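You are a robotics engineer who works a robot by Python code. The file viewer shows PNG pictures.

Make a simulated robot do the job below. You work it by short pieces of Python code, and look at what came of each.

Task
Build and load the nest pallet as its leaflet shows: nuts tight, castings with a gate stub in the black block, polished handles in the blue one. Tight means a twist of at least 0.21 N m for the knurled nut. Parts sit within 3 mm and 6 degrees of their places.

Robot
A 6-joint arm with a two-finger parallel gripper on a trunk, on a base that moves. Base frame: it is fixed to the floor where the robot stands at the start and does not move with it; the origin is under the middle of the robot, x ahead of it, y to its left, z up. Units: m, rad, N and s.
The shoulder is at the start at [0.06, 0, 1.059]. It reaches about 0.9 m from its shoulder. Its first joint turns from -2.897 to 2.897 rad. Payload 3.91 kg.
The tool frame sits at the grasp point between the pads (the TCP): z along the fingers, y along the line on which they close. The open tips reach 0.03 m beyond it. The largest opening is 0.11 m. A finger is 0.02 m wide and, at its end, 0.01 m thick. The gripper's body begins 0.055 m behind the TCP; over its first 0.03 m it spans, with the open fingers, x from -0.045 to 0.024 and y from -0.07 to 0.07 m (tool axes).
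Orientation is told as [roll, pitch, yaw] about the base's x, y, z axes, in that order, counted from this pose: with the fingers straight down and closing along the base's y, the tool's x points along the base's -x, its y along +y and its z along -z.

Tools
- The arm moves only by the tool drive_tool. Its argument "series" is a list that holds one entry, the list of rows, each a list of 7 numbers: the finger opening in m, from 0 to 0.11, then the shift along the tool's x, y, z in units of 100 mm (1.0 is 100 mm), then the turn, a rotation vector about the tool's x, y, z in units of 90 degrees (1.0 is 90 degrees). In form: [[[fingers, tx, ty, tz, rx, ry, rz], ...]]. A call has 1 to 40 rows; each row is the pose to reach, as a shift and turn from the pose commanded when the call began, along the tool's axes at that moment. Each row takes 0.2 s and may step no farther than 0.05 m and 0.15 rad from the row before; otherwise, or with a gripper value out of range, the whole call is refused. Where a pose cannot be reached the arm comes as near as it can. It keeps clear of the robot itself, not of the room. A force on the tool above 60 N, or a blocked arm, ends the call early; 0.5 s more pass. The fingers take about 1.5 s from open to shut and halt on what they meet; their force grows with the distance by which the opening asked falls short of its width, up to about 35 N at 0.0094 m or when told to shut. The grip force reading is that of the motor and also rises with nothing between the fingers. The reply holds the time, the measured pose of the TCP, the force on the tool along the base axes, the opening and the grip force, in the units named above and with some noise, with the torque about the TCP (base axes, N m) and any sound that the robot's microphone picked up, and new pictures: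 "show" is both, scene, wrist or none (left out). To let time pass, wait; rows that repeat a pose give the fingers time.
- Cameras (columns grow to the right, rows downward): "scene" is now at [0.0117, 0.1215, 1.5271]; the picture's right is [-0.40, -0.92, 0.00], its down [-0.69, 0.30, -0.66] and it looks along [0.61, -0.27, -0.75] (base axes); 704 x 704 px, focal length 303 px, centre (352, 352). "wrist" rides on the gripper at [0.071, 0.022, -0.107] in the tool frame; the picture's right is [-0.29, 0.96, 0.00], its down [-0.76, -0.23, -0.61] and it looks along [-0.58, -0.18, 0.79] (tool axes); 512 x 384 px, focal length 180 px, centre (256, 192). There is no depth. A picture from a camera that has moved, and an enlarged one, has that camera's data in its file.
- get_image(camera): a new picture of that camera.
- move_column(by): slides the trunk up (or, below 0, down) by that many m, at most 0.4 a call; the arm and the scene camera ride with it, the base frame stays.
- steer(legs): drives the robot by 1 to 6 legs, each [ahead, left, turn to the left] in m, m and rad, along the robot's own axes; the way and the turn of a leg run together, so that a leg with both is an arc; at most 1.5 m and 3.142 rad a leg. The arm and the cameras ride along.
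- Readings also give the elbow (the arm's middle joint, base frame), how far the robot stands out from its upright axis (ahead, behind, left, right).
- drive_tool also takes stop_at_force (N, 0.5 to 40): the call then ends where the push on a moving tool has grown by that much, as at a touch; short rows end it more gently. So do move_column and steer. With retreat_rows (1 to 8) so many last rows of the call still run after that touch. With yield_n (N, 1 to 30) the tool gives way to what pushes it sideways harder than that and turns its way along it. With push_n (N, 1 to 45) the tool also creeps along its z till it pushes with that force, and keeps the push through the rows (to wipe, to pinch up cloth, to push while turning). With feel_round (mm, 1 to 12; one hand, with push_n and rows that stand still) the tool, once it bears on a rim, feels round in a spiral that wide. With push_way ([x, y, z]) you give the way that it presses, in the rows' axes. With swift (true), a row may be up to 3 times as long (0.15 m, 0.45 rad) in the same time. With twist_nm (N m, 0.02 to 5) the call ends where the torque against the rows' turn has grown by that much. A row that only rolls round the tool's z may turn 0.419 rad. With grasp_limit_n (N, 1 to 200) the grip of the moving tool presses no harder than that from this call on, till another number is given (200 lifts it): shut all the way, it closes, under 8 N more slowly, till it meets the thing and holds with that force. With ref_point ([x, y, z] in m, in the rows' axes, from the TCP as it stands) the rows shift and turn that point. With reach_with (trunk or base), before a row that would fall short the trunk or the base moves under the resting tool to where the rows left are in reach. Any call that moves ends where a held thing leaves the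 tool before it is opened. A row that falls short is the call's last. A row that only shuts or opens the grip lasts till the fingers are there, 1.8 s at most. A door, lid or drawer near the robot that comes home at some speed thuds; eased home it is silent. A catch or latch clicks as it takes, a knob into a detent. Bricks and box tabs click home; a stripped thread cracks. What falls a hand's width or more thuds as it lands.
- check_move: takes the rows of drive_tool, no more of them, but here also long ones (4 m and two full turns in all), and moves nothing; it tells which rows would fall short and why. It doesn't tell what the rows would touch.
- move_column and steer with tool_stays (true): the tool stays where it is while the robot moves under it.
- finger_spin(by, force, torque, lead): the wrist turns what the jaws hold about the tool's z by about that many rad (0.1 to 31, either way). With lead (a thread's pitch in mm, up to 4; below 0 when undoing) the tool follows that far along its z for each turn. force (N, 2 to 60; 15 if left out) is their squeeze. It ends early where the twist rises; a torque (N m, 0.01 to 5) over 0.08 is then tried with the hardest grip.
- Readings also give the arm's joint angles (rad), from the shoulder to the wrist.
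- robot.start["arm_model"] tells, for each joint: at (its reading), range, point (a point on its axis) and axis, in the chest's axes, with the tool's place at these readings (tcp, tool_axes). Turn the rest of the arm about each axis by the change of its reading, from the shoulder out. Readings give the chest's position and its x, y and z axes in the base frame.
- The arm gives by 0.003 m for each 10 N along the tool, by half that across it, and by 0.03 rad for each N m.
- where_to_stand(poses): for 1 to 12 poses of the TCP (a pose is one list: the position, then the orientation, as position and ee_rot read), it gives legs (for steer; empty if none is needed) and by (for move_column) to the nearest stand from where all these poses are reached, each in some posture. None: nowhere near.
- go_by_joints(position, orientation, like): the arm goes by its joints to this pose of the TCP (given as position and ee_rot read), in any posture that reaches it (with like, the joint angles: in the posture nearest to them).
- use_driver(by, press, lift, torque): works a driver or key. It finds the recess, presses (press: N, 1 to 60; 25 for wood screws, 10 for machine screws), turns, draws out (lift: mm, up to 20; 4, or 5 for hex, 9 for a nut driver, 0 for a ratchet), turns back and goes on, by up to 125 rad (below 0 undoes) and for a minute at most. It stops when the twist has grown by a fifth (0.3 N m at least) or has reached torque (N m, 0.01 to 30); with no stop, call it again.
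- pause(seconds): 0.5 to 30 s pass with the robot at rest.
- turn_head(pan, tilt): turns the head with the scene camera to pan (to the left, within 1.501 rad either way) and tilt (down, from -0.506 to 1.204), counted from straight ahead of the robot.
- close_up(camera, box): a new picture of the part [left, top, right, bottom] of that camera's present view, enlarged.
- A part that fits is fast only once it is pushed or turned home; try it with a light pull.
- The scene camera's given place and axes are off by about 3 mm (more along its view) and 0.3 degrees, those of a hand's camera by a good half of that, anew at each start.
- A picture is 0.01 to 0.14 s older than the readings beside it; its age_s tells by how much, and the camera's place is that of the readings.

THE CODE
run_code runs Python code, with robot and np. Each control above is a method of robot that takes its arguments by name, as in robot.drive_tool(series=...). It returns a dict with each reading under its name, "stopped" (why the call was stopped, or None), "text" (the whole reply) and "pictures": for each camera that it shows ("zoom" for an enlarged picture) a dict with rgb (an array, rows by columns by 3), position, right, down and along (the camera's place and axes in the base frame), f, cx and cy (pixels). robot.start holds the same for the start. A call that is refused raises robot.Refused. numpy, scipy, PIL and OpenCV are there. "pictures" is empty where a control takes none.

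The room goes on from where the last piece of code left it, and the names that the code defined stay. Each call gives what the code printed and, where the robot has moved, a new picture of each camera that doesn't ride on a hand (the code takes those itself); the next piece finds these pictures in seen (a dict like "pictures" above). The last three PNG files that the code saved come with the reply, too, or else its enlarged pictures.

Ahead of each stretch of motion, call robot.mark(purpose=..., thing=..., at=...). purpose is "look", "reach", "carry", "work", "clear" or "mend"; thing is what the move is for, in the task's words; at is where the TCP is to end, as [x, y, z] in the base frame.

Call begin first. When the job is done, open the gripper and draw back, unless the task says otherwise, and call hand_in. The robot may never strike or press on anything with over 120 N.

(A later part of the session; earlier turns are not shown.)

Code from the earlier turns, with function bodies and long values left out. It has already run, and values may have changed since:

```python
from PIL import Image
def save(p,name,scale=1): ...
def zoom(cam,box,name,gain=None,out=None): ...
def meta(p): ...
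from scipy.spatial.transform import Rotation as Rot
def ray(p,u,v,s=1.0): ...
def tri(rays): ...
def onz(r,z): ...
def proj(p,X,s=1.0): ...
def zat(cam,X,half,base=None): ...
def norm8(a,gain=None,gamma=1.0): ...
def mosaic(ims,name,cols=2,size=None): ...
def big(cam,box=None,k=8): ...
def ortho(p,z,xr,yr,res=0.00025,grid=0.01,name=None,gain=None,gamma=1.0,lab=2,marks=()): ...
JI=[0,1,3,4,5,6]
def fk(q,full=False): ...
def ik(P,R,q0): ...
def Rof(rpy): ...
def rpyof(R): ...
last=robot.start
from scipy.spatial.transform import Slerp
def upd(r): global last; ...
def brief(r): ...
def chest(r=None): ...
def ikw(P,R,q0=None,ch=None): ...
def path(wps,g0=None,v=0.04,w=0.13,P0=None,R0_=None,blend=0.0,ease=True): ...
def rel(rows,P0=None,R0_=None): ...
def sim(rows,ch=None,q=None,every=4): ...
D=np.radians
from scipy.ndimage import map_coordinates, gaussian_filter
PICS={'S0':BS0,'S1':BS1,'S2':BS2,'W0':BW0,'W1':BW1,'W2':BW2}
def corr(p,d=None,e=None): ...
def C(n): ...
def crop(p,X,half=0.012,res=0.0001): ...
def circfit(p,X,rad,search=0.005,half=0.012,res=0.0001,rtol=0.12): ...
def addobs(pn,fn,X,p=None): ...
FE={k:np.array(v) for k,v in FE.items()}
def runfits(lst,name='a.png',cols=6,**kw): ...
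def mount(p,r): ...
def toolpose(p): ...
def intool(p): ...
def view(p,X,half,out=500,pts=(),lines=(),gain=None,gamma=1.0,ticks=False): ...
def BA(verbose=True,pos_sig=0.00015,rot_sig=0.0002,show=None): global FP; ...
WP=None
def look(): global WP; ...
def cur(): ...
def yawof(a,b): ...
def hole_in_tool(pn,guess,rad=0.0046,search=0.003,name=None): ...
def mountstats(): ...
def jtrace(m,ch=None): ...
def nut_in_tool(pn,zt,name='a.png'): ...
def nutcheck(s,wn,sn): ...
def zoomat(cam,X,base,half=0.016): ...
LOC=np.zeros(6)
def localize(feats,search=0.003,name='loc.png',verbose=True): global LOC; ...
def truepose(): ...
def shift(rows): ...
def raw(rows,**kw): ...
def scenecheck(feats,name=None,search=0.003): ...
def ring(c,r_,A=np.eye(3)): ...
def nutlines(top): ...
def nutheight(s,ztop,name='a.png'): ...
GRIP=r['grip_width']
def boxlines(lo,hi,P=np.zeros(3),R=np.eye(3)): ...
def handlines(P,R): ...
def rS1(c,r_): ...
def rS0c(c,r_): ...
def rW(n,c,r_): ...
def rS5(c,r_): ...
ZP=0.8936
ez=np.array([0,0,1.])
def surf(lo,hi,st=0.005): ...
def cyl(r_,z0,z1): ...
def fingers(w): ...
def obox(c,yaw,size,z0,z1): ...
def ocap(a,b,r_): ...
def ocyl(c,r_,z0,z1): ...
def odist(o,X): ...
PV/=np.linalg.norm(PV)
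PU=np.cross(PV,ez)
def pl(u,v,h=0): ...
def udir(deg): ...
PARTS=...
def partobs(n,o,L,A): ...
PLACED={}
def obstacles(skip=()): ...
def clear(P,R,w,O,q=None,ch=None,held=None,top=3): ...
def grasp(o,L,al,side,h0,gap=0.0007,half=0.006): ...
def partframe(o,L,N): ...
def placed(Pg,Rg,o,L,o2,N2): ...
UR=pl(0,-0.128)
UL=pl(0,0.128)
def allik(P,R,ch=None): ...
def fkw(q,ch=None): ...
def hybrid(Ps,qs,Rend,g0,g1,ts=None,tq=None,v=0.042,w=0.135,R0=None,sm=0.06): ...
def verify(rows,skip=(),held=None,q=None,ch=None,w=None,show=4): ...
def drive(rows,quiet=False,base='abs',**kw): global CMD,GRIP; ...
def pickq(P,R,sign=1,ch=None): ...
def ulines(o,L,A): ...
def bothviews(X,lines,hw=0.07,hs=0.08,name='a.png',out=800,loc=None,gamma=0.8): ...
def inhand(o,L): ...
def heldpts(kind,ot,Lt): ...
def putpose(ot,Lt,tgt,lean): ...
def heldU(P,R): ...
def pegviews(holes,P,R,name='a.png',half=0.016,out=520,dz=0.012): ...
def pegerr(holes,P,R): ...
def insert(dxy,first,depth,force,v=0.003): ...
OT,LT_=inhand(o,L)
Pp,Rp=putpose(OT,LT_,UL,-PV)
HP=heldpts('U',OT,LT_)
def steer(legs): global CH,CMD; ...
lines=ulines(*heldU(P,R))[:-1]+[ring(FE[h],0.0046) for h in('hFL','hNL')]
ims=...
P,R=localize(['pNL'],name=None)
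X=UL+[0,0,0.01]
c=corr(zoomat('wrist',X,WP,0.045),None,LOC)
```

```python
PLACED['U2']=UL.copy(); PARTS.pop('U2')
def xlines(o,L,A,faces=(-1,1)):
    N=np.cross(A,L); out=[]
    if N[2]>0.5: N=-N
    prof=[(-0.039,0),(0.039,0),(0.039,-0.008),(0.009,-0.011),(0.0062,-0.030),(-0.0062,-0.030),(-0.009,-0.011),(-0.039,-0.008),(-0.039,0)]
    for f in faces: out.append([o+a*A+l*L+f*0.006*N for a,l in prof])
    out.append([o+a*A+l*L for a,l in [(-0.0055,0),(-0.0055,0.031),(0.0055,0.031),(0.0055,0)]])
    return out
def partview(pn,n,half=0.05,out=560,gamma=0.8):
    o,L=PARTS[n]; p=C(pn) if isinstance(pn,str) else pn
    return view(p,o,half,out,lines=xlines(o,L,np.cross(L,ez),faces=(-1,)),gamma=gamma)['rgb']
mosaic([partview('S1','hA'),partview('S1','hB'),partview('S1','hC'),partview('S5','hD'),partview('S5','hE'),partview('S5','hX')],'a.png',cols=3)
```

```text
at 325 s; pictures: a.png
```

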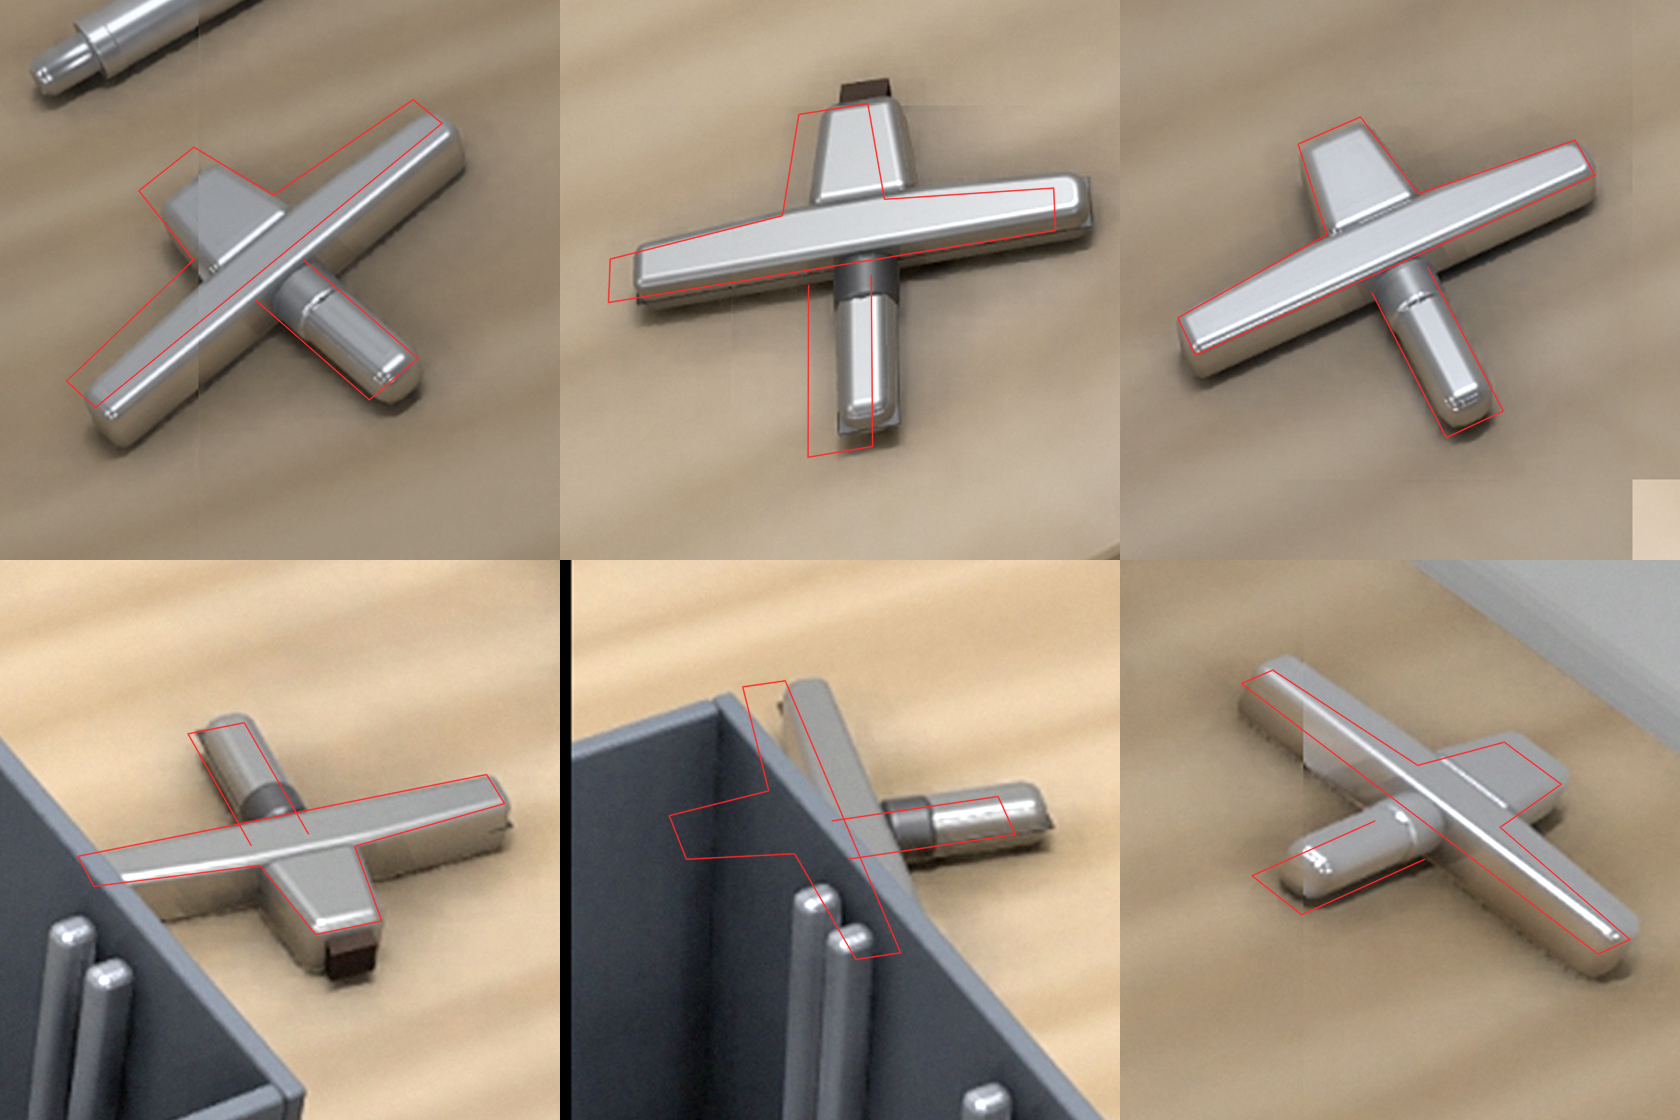

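```python
from scipy.optimize import minimize
PROF=np.array([(-0.0385,-0.0004),(0.0385,-0.0004),(0.0385,-0.0078),(0.0088,-0.0108),(0.006,-0.0297),(-0.006,-0.0297),(-0.0088,-0.0108),(-0.0385,-0.0078),(-0.0385,-0.0004)])
def profpts():
    X=[];Nn=[]
    for a,b in zip(PROF[:-1],PROF[1:]):
        d=b-a;l=np.linalg.norm(d); n=max(6,int(l/0.001)*(2 if l<0.02 else 1))
        for t in np.linspace(0.15,0.85,n) if l<0.02 else np.linspace(0.03,0.97,n): X.append(a+t*d);Nn.append([d[1]/l,-d[0]/l])
    return np.array(X),np.array(Nn)
PX,PN=profpts()
def fitcross(p,n,search=0.009,dang=6,z=0.8905):
    o,L=PARTS[n]; res=0.0002; half=0.06; X0=np.array([o[0],o[1],z]); im=crop(p,X0,half,res)
    g=gaussian_filter(im.astype(float),(2,2,0)); gy,gx=np.gradient(g,axis=(0,1))
    def score(dx,dy,da,order=0):
        a=np.arctan2(L[1],L[0])+da; l=np.array([np.cos(a),np.sin(a)]); A=np.array([l[1],-l[0]])
        W=PX[:,:1]*A+PX[:,1:]*l; Nw=PN[:,:1]*A+PN[:,1:]*l
        rr=(half-(W[:,0]+np.asarray(dx)[...,None]))/res-.5; cc=(half-(W[:,1]+np.asarray(dy)[...,None]))/res-.5
        s_=0
        for c in range(3): s_=s_+(map_coordinates(gy[...,c],[rr,cc],order=order)*Nw[:,0]+map_coordinates(gx[...,c],[rr,cc],order=order)*Nw[:,1])**2
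        return (s_**0.2).mean(-1)
    k=np.arange(-search,search+1e-9,0.0005); DX,DY=np.meshgrid(k,k); best=(-1,)
    for da in D(np.arange(-dang,dang+0.1,1.0)):
        s_=score(DX,DY,da); i=np.unravel_index(s_.argmax(),s_.shape)
        if s_[i]>best[0]: best=(s_[i],DX[i],DY[i],da)
    x0=np.array(best[1:]); oo=minimize(lambda v:-score(*v,1),x0,method='Nelder-Mead',options=dict(initial_simplex=x0+np.vstack([np.zeros(3),np.diag([3e-4,3e-4,0.006])]),xatol=1e-5,fatol=1e-5))
    dx,dy,da=oo.x; return o+[dx,dy,0],udir(np.degrees(np.arctan2(L[1],L[0])+da))
for n,pn in [('hA','S1'),('hB','S1'),('hC','S1'),('hD','S5'),('hE','S5'),('hX','S5')]:
    PARTS[n]=fitcross(C(pn),n); print(n,PARTS[n][0],np.degrees(np.arctan2(PARTS[n][1][1],PARTS[n][1][0])).round(1))
for n,pn in [('hA','S20'),('hA','S0'),('hB','S0'),('hC','S20'),('hX','S20')]:
    f=fitcross(C(pn),n,search=0.002,dang=2); print(' check',n,pn,((f[0]-PARTS[n][0])*1000).round(2),np.degrees(np.arctan2(f[1][1],f[1][0])).round(1))
mosaic([partview('S1','hA'),partview('S1','hB'),partview('S1','hC'),partview('S5','hD'),partview('S5','hE'),partview('S5','hX')],'a.png',cols=3)
```

```text
hA [ 0.5094 -0.1117  0.885 ] -154.0
hB [ 0.378  -0.0891  0.885 ] 167.3
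hC [ 0.3922 -0.2301  0.885 ] -176.0
hD [ 0.6442 -0.534   0.885 ] -6.1
hE [ 0.7686 -0.498   0.885 ] -100.3
hX [ 0.4633 -0.912   0.885 ] 93.3
 check hA S20 [-0.6   0.66  0.  ] -153.8
 check hA S0 [-0.41  0.56  0.  ] -153.8
 check hB S0 [ 0.1 -0.   0. ] 167.4
 check hC S20 [ 1.16 -0.92  0.  ] -176.1
 check hX S20 [ 0.03 -0.29  0.  ] 93.3
at 325 s; pictures: a.png
```

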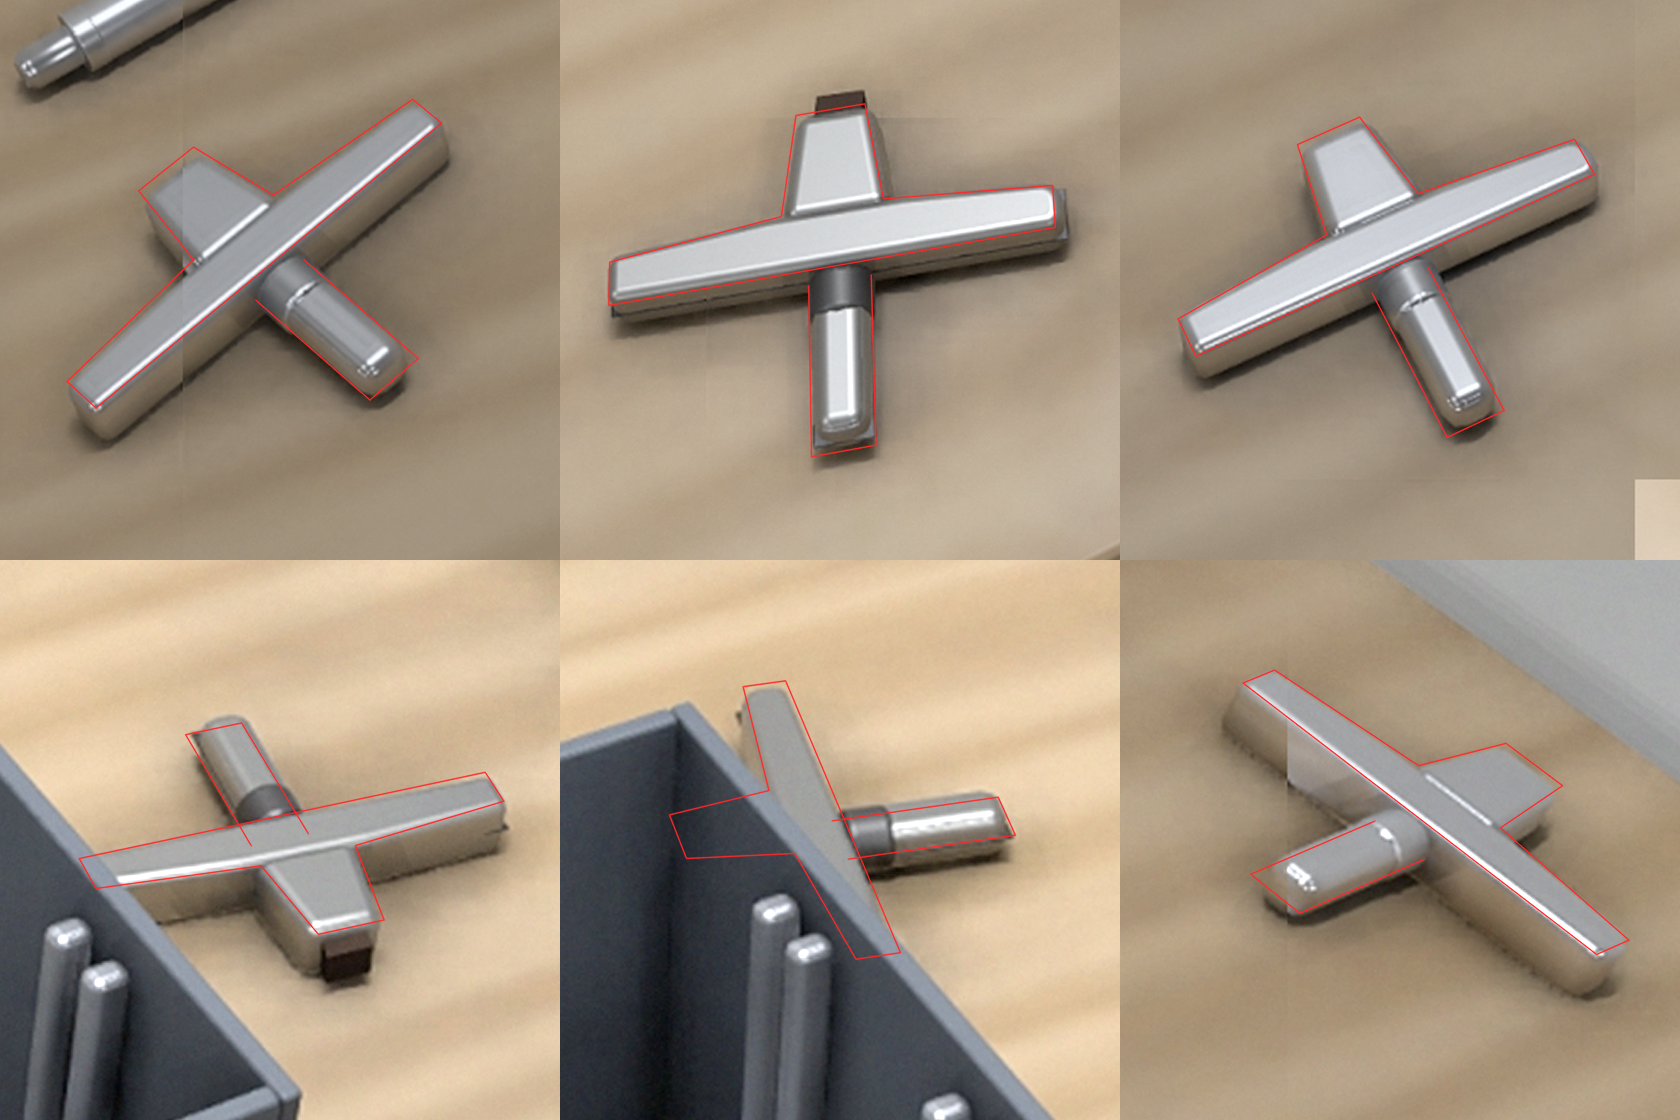

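```python
ZS=0.926
SLOT={'k+':pl(-0.047,0.04,ZS-ZP),'k0':pl(-0.047,0,ZS-ZP),'k-':pl(-0.047,-0.04,ZS-ZP),'b+':pl(0.047,0.04,ZS-ZP),'b0':pl(0.047,0,ZS-ZP),'b-':pl(0.047,-0.04,ZS-ZP)}
def cl(P,R,w,O): return [(float(a),b,c) for a,b,c in clear(P,R,w,O)]
def xg(n,al,side,gap=0.002): return grasp(*PARTS[n],D(al),side,0.004+0.0047*(np.tan(D(al))**-1-np.tan(D(al)))/2*(al>20),gap=gap)
for n in('hB','hA','hC','hD'):
    for al in(45,50,55):
        for side in(1,-1):
            P,R=xg(n,al,side); print(n,al,side,cl(P,R,0.096,obstacles([n])))
for n,al in(('hE',0),('hX',0),('hX',-10)):
    for side in(1,-1):
        P,R=grasp(*PARTS[n],D(al),side,0.014,gap=0.002); print(n,al,side,cl(P,R,0.096,obstacles([n])))
PLACED.update({'hx1':SLOT['k+'],'hx2':SLOT['k0']})
for al,side in((45,1),(50,1),(55,1),(45,-1),(50,-1)):
    P,R=xg('hB',al,side)
    for sl in('k-','b+','b0','b-'):
        if sl!='k-': PLACED['hx3']=SLOT['k-']
        P2,R2=placed(P,R,*PARTS['hB'],SLOT[sl],PV); print(al,side,sl,cl(P2,R2,0.082,obstacles(['hB'])))
    PLACED.pop('hx3')
PLACED.pop('hx1');PLACED.pop('hx2')
```

```text
hB 45 1 [(19.8, 'fing', 'plate'), (29.6, 'lump', 'hAs'), (34.4, 'lump', 'hAw')]
hB 45 -1 [(19.8, 'fing', 'plate'), (22.2, 'cam', 'hAw'), (25.8, 'cam', 'hAs')]
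hB 50 1 [(19.8, 'fing', 'plate'), (22.3, 'lump', 'hAs'), (28.1, 'lump', 'hAw')]
hB 50 -1 [(9.5, 'cam', 'hAw'), (17.0, 'cam', 'hAs'), (19.8, 'fing', 'plate')]
hB 55 1 [(15.9, 'lump', 'hAs'), (19.8, 'fing', 'plate'), (21.4, 'lump', 'hAw')]
hB 55 -1 [(-3.3, 'cam', 'hAw'), (7.9, 'cam', 'table'), (14.0, 'cam', 'hAs')]
hA 45 1 [(22.4, 'body', 'U1a'), (23.5, 'body', 'U1c'), (34.3, 'fing', 'U1c')]
hA 45 -1 [(22.4, 'body', 'U1a'), (23.5, 'body', 'U1c'), (27.8, 'cam', 'leaflet')]
hA 50 1 [(22.4, 'body', 'U1a'), (23.5, 'body', 'U1c'), (29.8, 'lump', 'table')]
hA 50 -1 [(18.0, 'cam', 'leaflet'), (21.5, 'cam', 'table'), (22.4, 'body', 'U1a')]
hA 55 1 [(22.1, 'lump', 'table'), (22.3, 'body', 'U1a'), (23.6, 'body', 'U1c')]
hA 55 -1 [(7.9, 'cam', 'table'), (9.2, 'cam', 'leaflet'), (22.3, 'body', 'U1a')]
hC 45 1 [(35.6, 'body', 'box'), (37.4, 'lump', 'table'), (42.5, 'fing', 'hBw')]
hC 45 -1 [(34.2, 'cam', 'table'), (35.6, 'body', 'box'), (42.5, 'fing', 'hBw')]
hC 50 1 [(29.8, 'lump', 'table'), (35.6, 'body', 'box'), (42.8, 'fing', 'hBw')]
hC 50 -1 [(21.5, 'cam', 'table'), (35.6, 'body', 'box'), (42.8, 'fing', 'hBw')]
hC 55 1 [(22.1, 'lump', 'table'), (35.6, 'body', 'box'), (39.3, 'body', 'table')]
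hC 55 -1 [(7.9, 'cam', 'table'), (35.6, 'body', 'box'), (39.3, 'body', 'table')]
hD 45 1 [(2.5, 'body', 'box'), (16.0, 'fing', 'box'), (31.5, 'wrist', 'box')]
hD 45 -1 [(2.5, 'body', 'box'), (16.0, 'fing', 'box'), (23.9, 'cam', 'box')]
hD 50 1 [(1.5, 'body', 'box'), (15.3, 'fing', 'box'), (25.1, 'wrist', 'box')]
hD 50 -1 [(1.5, 'body', 'box'), (15.3, 'fing', 'box'), (21.5, 'cam', 'table')]
hD 55 1 [(0.6, 'body', 'box'), (14.7, 'fing', 'box'), (21.5, 'wrist', 'box')]
hD 55 -1 [(0.6, 'body', 'box'), (7.9, 'cam', 'table'), (14.7, 'fing', 'box')]
hE 0 1 [(17.5, 'body', 'box'), (32.6, 'fing', 'box'), (38.6, 'lump', 'pipeF')]
hE 0 -1 [(17.5, 'body', 'box'), (32.6, 'fing', 'box'), (47.7, 'fing', 'hDs')]
hX 0 1 [(3.5, 'fing', 'lid'), (52.5, 'wrist', 'wall'), (57.1, 'lump', 'wall')]
hX 0 -1 [(-8.5, 'cam', 'wall'), (3.5, 'fing', 'lid'), (52.5, 'wrist', 'wall')]
hX -10 1 [(3.0, 'fing', 'lid'), (56.0, 'body', 'lidhandle'), (67.0, 'fing', 'lidhandle')]
hX -10 -1 [(3.0, 'fing', 'lid'), (19.9, 'cam', 'wall'), (56.0, 'body', 'lidhandle')]
45 1 k- [(17.5, 'fing', 'blue'), (17.8, 'body', 'U1c'), (20.7, 'body', 'U1b')]
45 1 b+ [(0.8, 'cam', 'U1c'), (3.4, 'fing', 'hx2w'), (3.5, 'fing', 'hx1w')]
45 1 b0 [(3.4, 'fing', 'hx3w'), (3.5, 'fing', 'hx2w'), (16.3, 'cam', 'U1c')]
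45 1 b- [(3.5, 'fing', 'hx3w'), (17.5, 'fing', 'black'), (17.8, 'body', 'U1c')]
50 1 k- [(17.5, 'fing', 'blue'), (21.0, 'fing', 'black'), (22.7, 'fing', 'plate')]
50 1 b+ [(3.5, 'fing', 'hx1w'), (5.4, 'fing', 'hx2w'), (15.0, 'cam', 'U1c')]
50 1 b0 [(3.5, 'fing', 'hx2w'), (5.4, 'fing', 'hx3w'), (17.5, 'fing', 'black')]
50 1 b- [(3.5, 'fing', 'hx3w'), (17.5, 'fing', 'black'), (21.0, 'fing', 'blue')]
55 1 k- [(17.6, 'fing', 'blue'), (21.0, 'fing', 'black'), (23.2, 'fing', 'plate')]
55 1 b+ [(3.5, 'fing', 'hx1w'), (7.4, 'fing', 'hx2w'), (17.5, 'fing', 'black')]
55 1 b0 [(3.5, 'fing', 'hx2w'), (7.4, 'fing', 'hx3w'), (17.5, 'fing', 'black')]
55 1 b- [(3.5, 'fing', 'hx3w'), (17.6, 'fing', 'black'), (21.0, 'fing', 'blue')]
45 -1 k- [(4.3, 'lump', 'U1c'), (7.2, 'lump', 'U1b'), (17.5, 'fing', 'blue')]
45 -1 b+ [(3.4, 'fing', 'hx2w'), (3.5, 'fing', 'hx1w'), (16.8, 'body', 'hx3s')]
45 -1 b0 [(3.4, 'fing', 'hx3w'), (3.5, 'fing', 'hx2w'), (17.5, 'fing', 'black')]
45 -1 b- [(3.5, 'fing', 'hx3w'), (4.3, 'lump', 'U1c'), (7.2, 'lump', 'U1a')]
50 -1 k- [(10.1, 'lump', 'U1c'), (13.2, 'lump', 'U1b'), (17.5, 'fing', 'blue')]
50 -1 b+ [(3.5, 'fing', 'hx1w'), (5.4, 'fing', 'hx2w'), (17.5, 'fing', 'black')]
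50 -1 b0 [(3.5, 'fing', 'hx2w'), (5.4, 'fing', 'hx3w'), (17.5, 'fing', 'black')]
50 -1 b- [(3.5, 'fing', 'hx3w'), (10.1, 'lump', 'U1c'), (13.2, 'lump', 'U1a')]
at 325 s; pictures: none, as the robot has not moved
```

```python
poses={}
for n,al,side in(('hB',50,1),('hA',45,1),('hC',50,1),('hD',50,-1),('hD',50,1)): poses['%s %d %+d'%(n,al,side)]=xg(n,al,side)
for n in('hE','hX'):
    for side in(1,-1): poses['%s 0 %+d'%(n,side)]=grasp(*PARTS[n],0,side,0.014,gap=0.002)
for side in(1,-1):
    for sl in('k+','k-','b+'): poses['%s %+d'%(sl,side)]=placed(*xg('hB',50,side),*PARTS['hB'],SLOT[sl],PV)
for st in[(0.08,-0.30),(0.09,-0.38)]:
    ch=(np.array([st[0],st[1],1.0595]),np.eye(3)); print('STAND',st)
    for k,(P,R) in poses.items(): print('  ',k,[q[JI].round(2).tolist() for q in allik(P,R,ch) if q[5]>0])
```

```text
STAND (0.08, -0.3)
   hB 50 +1 [[-0.4, 0.86, 1.6, 0.46, 1.46, 0.38]]
   hA 45 +1 [[-0.47, 1.08, 1.04, 0.01, 1.8, 0.01]]
   hC 50 +1 [[-0.19, 0.85, 1.63, 0.09, 1.53, 0.07]]
   hD 50 -1 [[0.58, 0.78, 1.79, 2.14, 0.43, -2.51]]
   hD 50 +1 [[0.58, 0.78, 1.79, 2.15, 0.43, 0.63]]
   hE 0 +1 [[0.3, 1.24, 0.52, 0.0, 1.38, -1.69]]
   hE 0 -1 [[0.3, 1.24, 0.52, 0.0, 1.38, 1.45]]
   hX 0 +1 []
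   hX 0 -1 []
   k+ +1 [[-0.79, 0.73, 1.58, 1.04, 0.61, -1.69]]
   k- +1 [[-0.64, 0.64, 1.75, 1.1, 0.66, -1.9]]
   b+ +1 [[-0.68, 0.88, 1.28, 0.88, 0.77, -1.58]]
   k+ -1 [[-0.79, 0.73, 1.58, 1.04, 0.61, 1.45]]
   k- -1 [[-0.64, 0.64, 1.75, 1.1, 0.66, 1.24]]
   b+ -1 [[-0.68, 0.88, 1.28, 0.88, 0.77, 1.56]]
STAND (0.09, -0.38)
   hB 50 +1 [[-0.56, 0.91, 1.49, 0.57, 1.46, 0.5]]
   hA 45 +1 [[-0.59, 1.16, 0.87, 0.1, 1.89, 0.13]]
   hC 50 +1 [[-0.37, 0.87, 1.58, 0.23, 1.54, 0.19]]
   hD 50 -1 [[0.4, 0.72, 1.94, 2.59, 0.43, -2.82]]
   hD 50 +1 [[0.4, 0.72, 1.94, 2.59, 0.43, 0.32]]
   hE 0 +1 [[0.18, 1.13, 0.73, 0.0, 1.28, -1.57]]
   hE 0 -1 [[0.18, 1.13, 0.73, 0.0, 1.28, 1.57]]
   hX 0 +1 [[1.04, 1.1, 0.79, 0.0, 1.25, 0.47]]
   hX 0 -1 [[1.04, 1.1, 0.79, 0.0, 1.25, -2.67]]
   k+ +1 [[-0.92, 0.84, 1.37, 0.91, 0.58, -1.44]]
   k- +1 [[-0.8, 0.73, 1.58, 1.04, 0.6, -1.69]]
   b+ +1 [[-0.8, 0.99, 1.07, 0.79, 0.76, -1.37]]
   k+ -1 [[-0.92, 0.84, 1.37, 0.91, 0.58, 1.7]]
   k- -1 [[-0.8, 0.73, 1.58, 1.04, 0.6, 1.45]]
   b+ -1 [[-0.8, 0.99, 1.07, 0.79, 0.76, 1.78]]
at 325 s; pictures: none, as the robot has not moved
```

```python
P,R=cur()
robot.mark(purpose='clear',thing='second bow handle',at=[0.47,0.24,1.06])
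Pc=P-0.03*R[:,2]+[0,0,0.02]; Rm=Rof([0,D(15),D(70)])
rows=[(P,R,0.107)]+path([(Pc,R,0.107),(Pc+[0,-0.01,0.05],Slerp([0,1],Rot.from_matrix([R,Rm]))(0.3).as_matrix(),0.105),((0.45,0.22,1.06),Rm,0.098)],g0=0.107,v=0.035,blend=0.6)
verify(rows[1:],show=5)
r=drive(rows)
steer([[0.04,-0.275,0]])
Pg,Rg=xg('hB',55,1); Ppre=Pg+[0,0,0.02]; qg=pickq(Ppre,Rg); q0=np.array(last['joint angles']); P,R=cur()
rows=hybrid([P,Ppre+[0.01,0,0.05],Ppre],[q0,qg,qg],Rg,0.098,0.096,ts=[0,0.78,1],tq=[0,0.85,1],sm=0.06)
verify(rows+[(Pg,Rg,0.096)],['hB'],show=6)
PICS['S21']=big('scene',[0,264,528,528])
```

```text
rows 9 max joint step 0.11 min|j6| 1.51 end q [-0.73  0.56  1.3  -0.12  1.51 -0.46] [((7.1, 0), ('fing', 'U2a')), ((8.1, 0), ('fing', 'U2b')), ((11.2, 0), ('fing', 'U2c')), ((28.4, 0), ('fing', 'nut1')), ((28.9, 0), ('fing', 'plate'))]
{'stopped': None, 'time_s': 327.7, 'position': [0.4506, 0.2194, 1.059], 'ee_rot': [-0.002, 0.261, 1.222], 'ft_force': [0.3, 1.6, -0.1], 'torque': [0.0, 0.0, 0.02], 'grip_width': 0.0985, 'gripper_force': 0.2, 'joint angles': [-0.731, 0.562, 0.0, 1.299, -0.122, 1.513, -0.464]}
  | joints allow a turn about the tool's z of: [3.316, -2.443]
  pose [0.4501 0.2218 1.059 ] [-0.03 14.95 70.01] err mm [ 0.06  1.77 -0.98] deg [ 0.04 -0.04  0.02]
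steer None [0.0916, -0.3237, 0.009] [ 0.0931 -0.323   1.0595] pose [ 0.4906 -0.0484  1.0588] [ 0.1  15.1  70.13]
rows 15 max joint step 0.08 min|j6| 1.52 end q [-0.43  0.91  1.57  0.53  1.52  0.39] [((15.9, 14), ('lump', 'hAs')), ((19.8, 14), ('fing', 'plate')), ((21.4, 14), ('lump', 'hAw')), ((22.1, 14), ('lump', 'table')), ((34.3, 14), ('fing', 'hCw')), ((36.3, 14), ('body', 'hAs'))]
at 330 s; pictures: scene, 583_zoom.png, 584_zoom.png, 585_zoom.png
```

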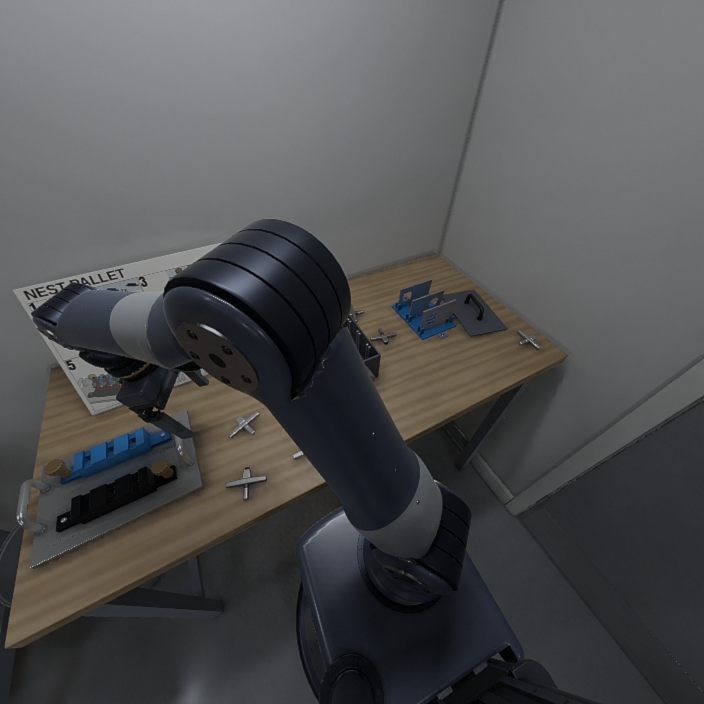

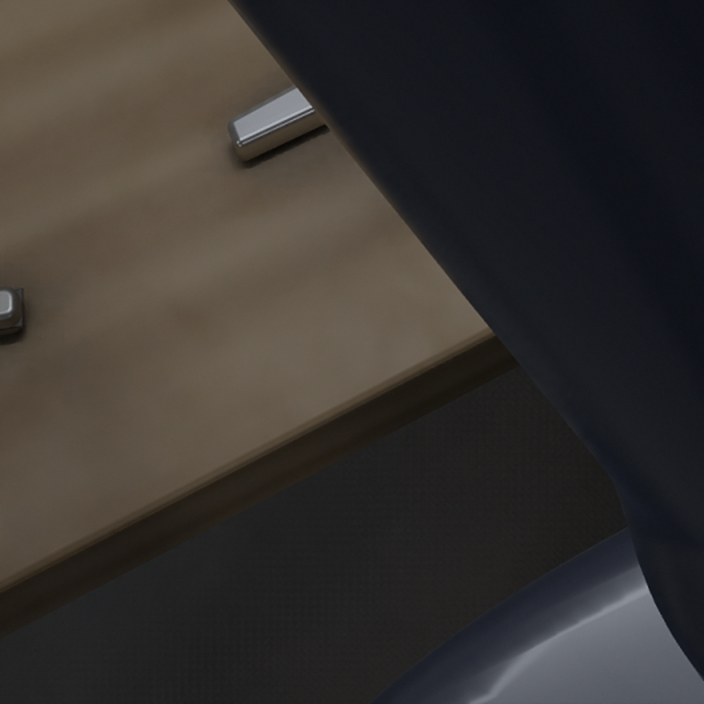

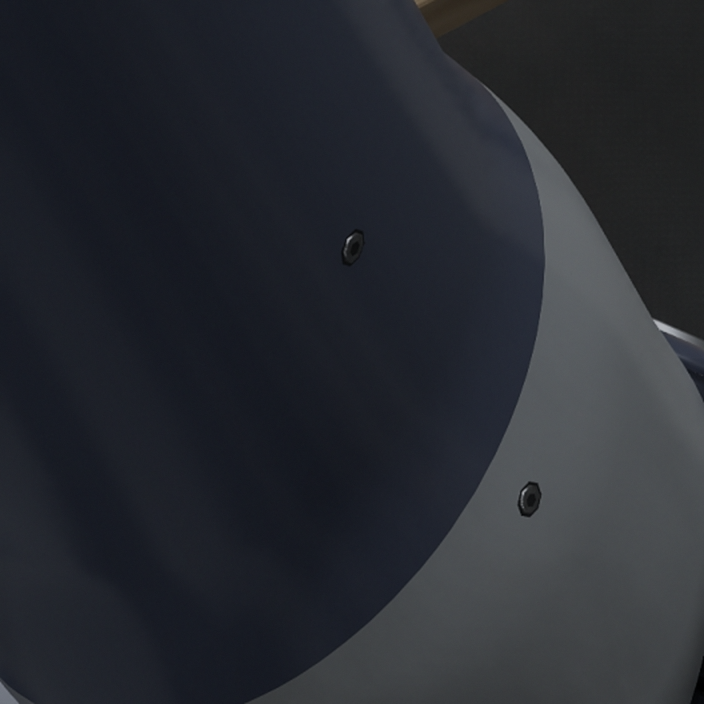

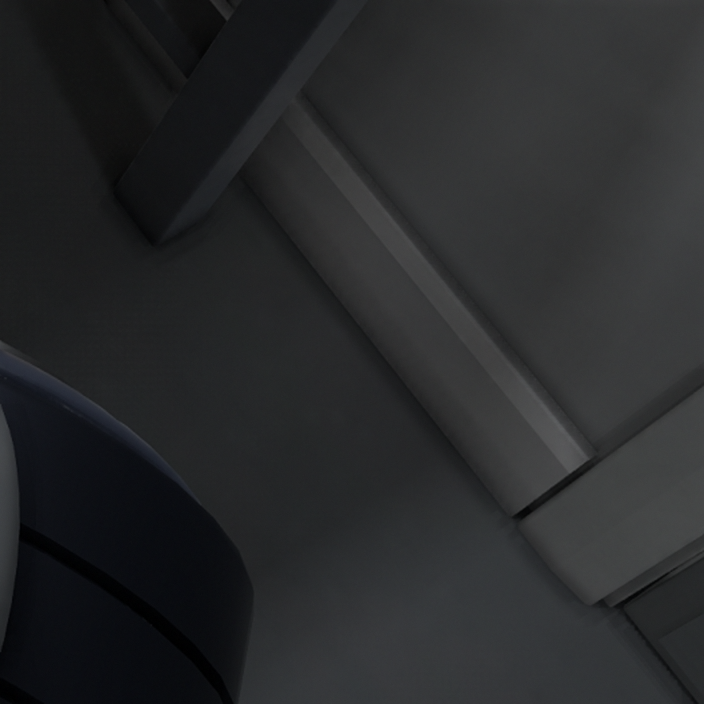

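```python
p=C('S21')
def tube(o,L,A):
    out=ulines(o,L,A)[:0]; N=np.cross(A,L)
    for sg in(-1,1): out.append(ring(o+sg*0.04*A,0.0065,np.array([A,N,L]).T))
    c=np.array(ulines(o,L,A)[-1]); return out+[c]
mosaic([view(p,X+[0,0,0.025],0.06,700,lines=tube(X,-ez,PU),gamma=0.8)['rgb'] for X in(UL,UR)],'b.png')
scenecheck(['pNL','pFR'])
robot.mark(purpose='reach',thing='casting with a gate stub',at=Pg.tolist())
r=drive(rows)
def crossviews(n,name='a.png',loc=None):
    o,L=PARTS[n]; return bothviews(o,xlines(o,L,np.cross(L,ez),faces=(-1,)),hw=0.065,hs=0.07,out=700,name=name,loc=loc)
crossviews('hB')
zw=corr(zoomat('wrist',PARTS['hB'][0],WP,0.045)); f=fitcross(zw,'hB',search=0.003,dang=2); print((f[0]-PARTS['hB'][0])*1000,np.degrees(np.arctan2(f[1][1],f[1][0])))
```

```text
scene pNL [ 0.1  -0.17  0.  ] 4.51
  scene pFR [-0.11 -0.21  0.  ] 5.15
{'stopped': None, 'time_s': 333.0, 'position': [0.4, -0.0942, 0.9268], 'ee_rot': [0.011, 0.957, -0.217], 'ft_force': [0.6, -0.7, 0.7], 'torque': [-0.01, 0.0, 0.0], 'grip_width': 0.0964, 'gripper_force': 0.1, 'joint angles': [-0.429, 0.859, 0.0, 1.571, 0.529, 1.555, 0.407]}
  | joints allow a turn about the tool's z of: [2.443, -3.316]
  pose [ 0.4003 -0.0932  0.9263] [  0.52  54.96 -12.45] err mm [ 1.63  0.5  -0.12] deg [ 0.28 -0.11 -0.2 ]
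[-0.3765 -0.4181  0.    ] 167.02187299474375
at 333 s; pictures: scene, b.png, a.png
```

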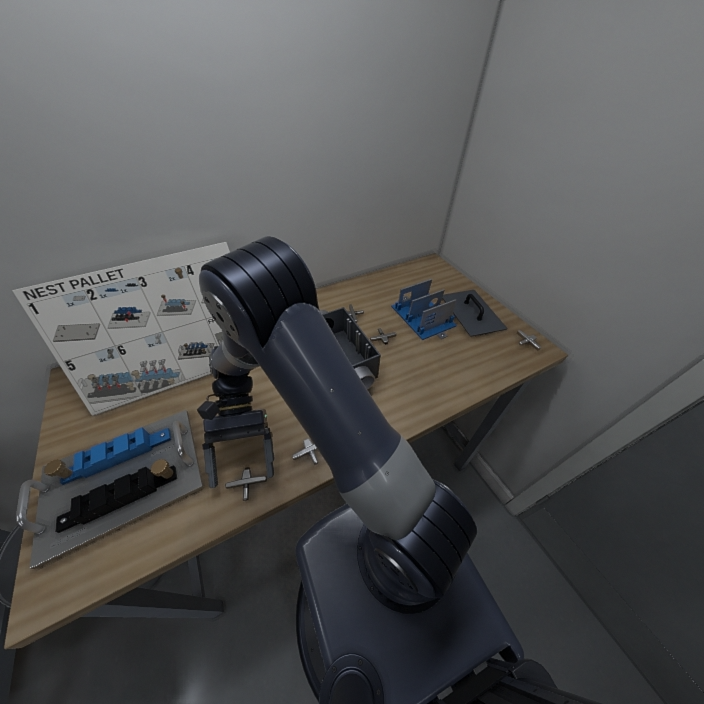

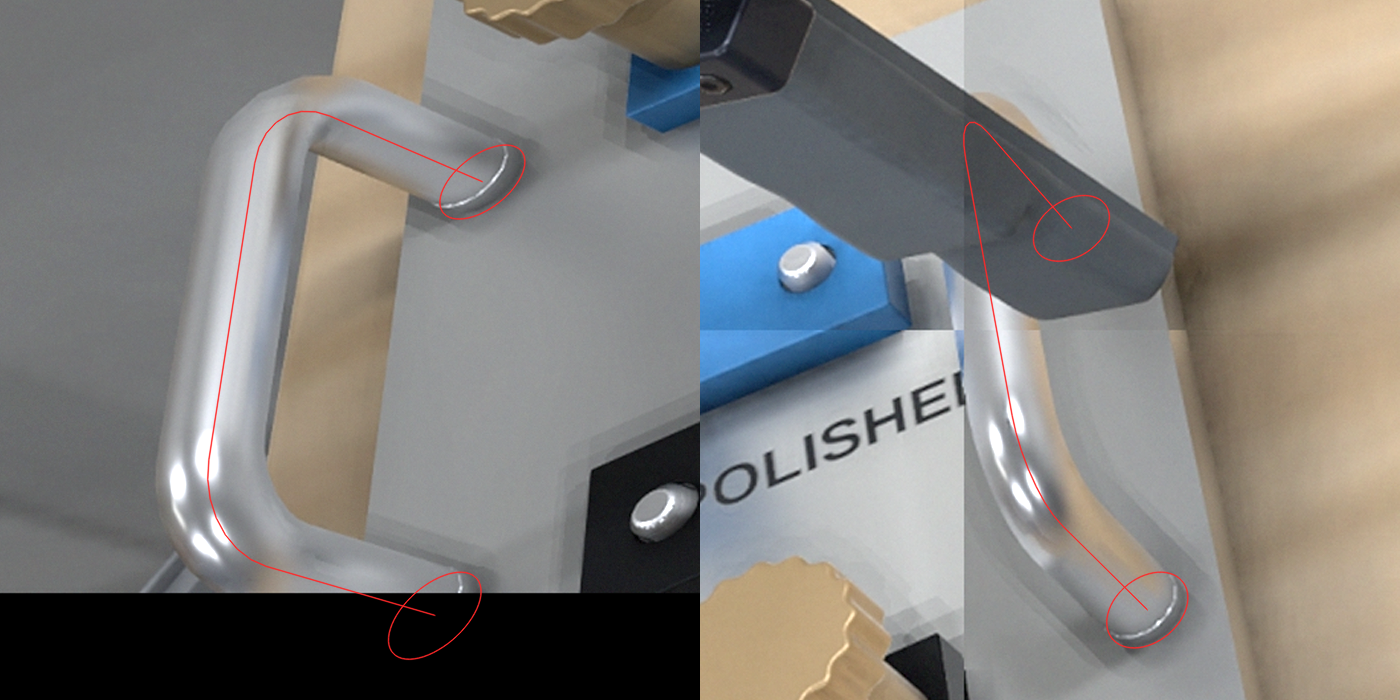

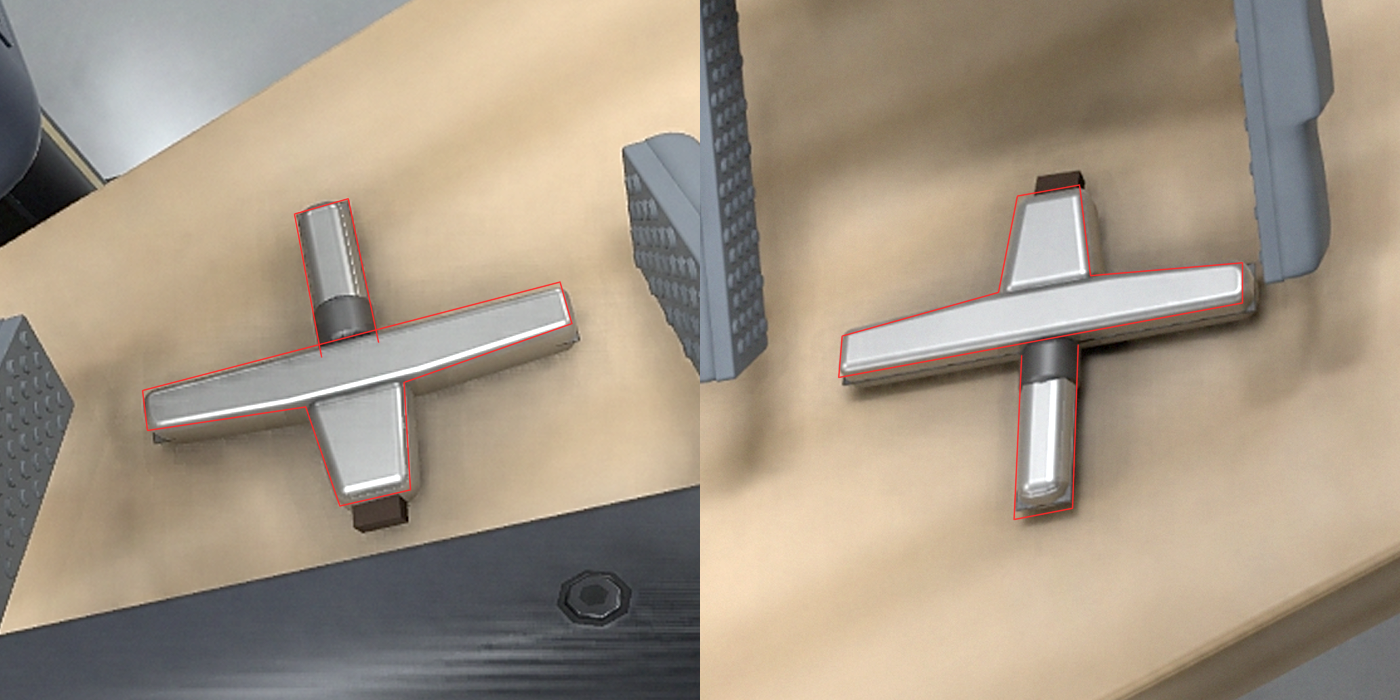

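```python
def cornerz():
    P,R=cur(); return [round(min((P+R@np.array([sx*0.01,sg*0.05,0.03]))[2] for sx in(-1,1)),4) for sg in(-1,1)]
def takecross(n,al,side,f=None,w=0.092,dy=0):
    global OT,LT_
    if f is not None: PARTS[n]=f
    Pg,Rg=xg(n,al,side,gap=0.0022); Pg=Pg+dy*Rg[:,1]
    r=drive(path([(Pg,Rg,w)],v=0.007),base='rel'); print('corner',cornerz(),'part in grasp frame err mm',((cur()[0]-Pg)@np.array([np.cross(PARTS[n][1],ez),PARTS[n][1],ez]).T*1000).round(1))
    return Pg,Rg
def shut(n,dz=0,dl=0):
    global OT,LT_
    P,R=cur(); d=ez*dz+PARTS[n][1]*dl; rows=([(P+d,R,GRIP)] if np.linalg.norm(d)>0 else [])+[(P+d,R,0.0)]
    r=drive(rows,base='rel'); print('corner',cornerz())
    zw=corr(zoomat('wrist',PARTS[n][0],WP,0.045)); f=fitcross(zw,n,search=0.004,dang=3); P,R=cur(); print('wing offset in tool y',(R.T@(f[0]-P))[1]*1000)
    PARTS[n]=f; OT,LT_=inhand(*f); print('in hand',OT,LT_); crossviews(n); return r
Pg,Rg=takecross('hB',55,1,f)
```

```text
{'stopped': None, 'time_s': 334.6, 'position': [0.3984, -0.0943, 0.907], 'ee_rot': [-0.004, 0.963, -0.228], 'ft_force': [-0.1, 0.1, 0.4], 'torque': [0.0, -0.02, 0.01], 'grip_width': 0.092, 'gripper_force': 0.0, 'joint angles': [-0.429, 0.904, 0.0, 1.571, 0.527, 1.52, 0.391]}
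  | joints allow a turn about the tool's z of: [2.618, -3.316]
  pose [ 0.3973 -0.0944  0.9045] [ -0.26  55.11 -13.02] err mm [-0.98 -0.16 -2.12] deg [-0.12  0.14  0.17]
corner [np.float64(0.8792), np.float64(0.879)] part in grasp frame err mm [-0.4  0.9 -2.1]
at 335 s; pictures: scene
```

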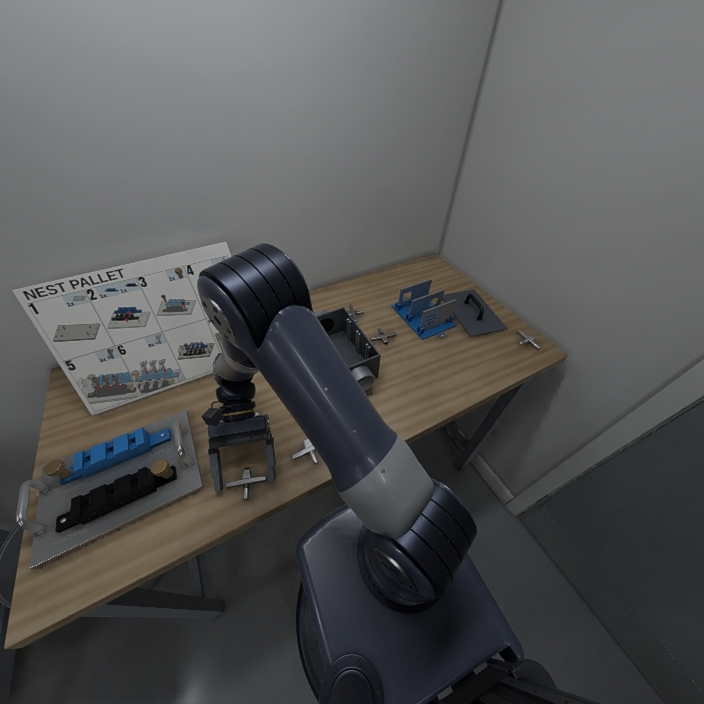

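```python
r=shut('hB')
def planput(n,sl,via,hover=0.041,ts=None,tq=(0,0.08,0.88,1),qmid=None):
    global Pp,Rp,HP
    Pp,Rp=putpose(OT,LT_,SLOT[sl],PV); Ph=Pp+[0,0,hover]; P,R=cur(); q0=np.array(last['joint angles']); qh=pickq(Ph,Rp); HP=heldpts('X',OT,LT_)
    qs=[q0,q0,qh,qh] if qmid is None else [q0,q0,qmid,qh,qh]
    rows=hybrid([P,P+[0,0,0.035]]+list(via(P,Ph))+[Ph+[0,0,0.025],Ph],qs,Rp,0,0,ts=ts,tq=list(tq),sm=0.04)
    verify(rows,[n],held=HP,w=0.078,show=7); return rows
rows=planput('hB','k+',lambda P,Ph:[P+[0.01,0.02,0.11],Ph+[-0.005,-0.04,0.055]],ts=[0,0.1,0.35,0.75,0.9,1])
```

```text
{'stopped': None, 'time_s': 335.7, 'position': [0.3986, -0.0941, 0.9074], 'ee_rot': [-0.006, 0.963, -0.228], 'ft_force': [0.4, 0.2, 3.1], 'torque': [0.09, 0.06, -0.01], 'grip_width': 0.0791, 'gripper_force': 34.7, 'joint angles': [-0.429, 0.904, 0.0, 1.569, 0.527, 1.524, 0.393]}
  | mean force: [-0.22, 0.36, 1.42] | joints allow a turn about the tool's z of: [2.618, -3.316]
  pose [ 0.3975 -0.0943  0.9048] [ -0.33  55.18 -13.08] err mm [0.25 0.14 0.37] deg [-0.03  0.07  0.01]
corner [np.float64(0.8797), np.float64(0.8793)]
wing offset in tool y -0.29782299439365717
in hand [-0.0044  0.      0.0284] [0.571 0.    0.821]
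rows 20 max joint step 0.14 min|j6| 0.67 end q [-0.87  0.67  1.47  0.71  0.67 -1.28] [((4.0, 19), ('held', 'black')), ((20.5, 0), ('held', 'table')), ((31.5, 10), ('fing', 'U1c')), ((31.8, 19), ('fing', 'black')), ((32.1, 0), ('lump', 'hAs')), ((33.1, 10), ('fing', 'U1b')), ((34.1, 0), ('fing', 'plate'))]
at 336 s; pictures: scene, a.png
```

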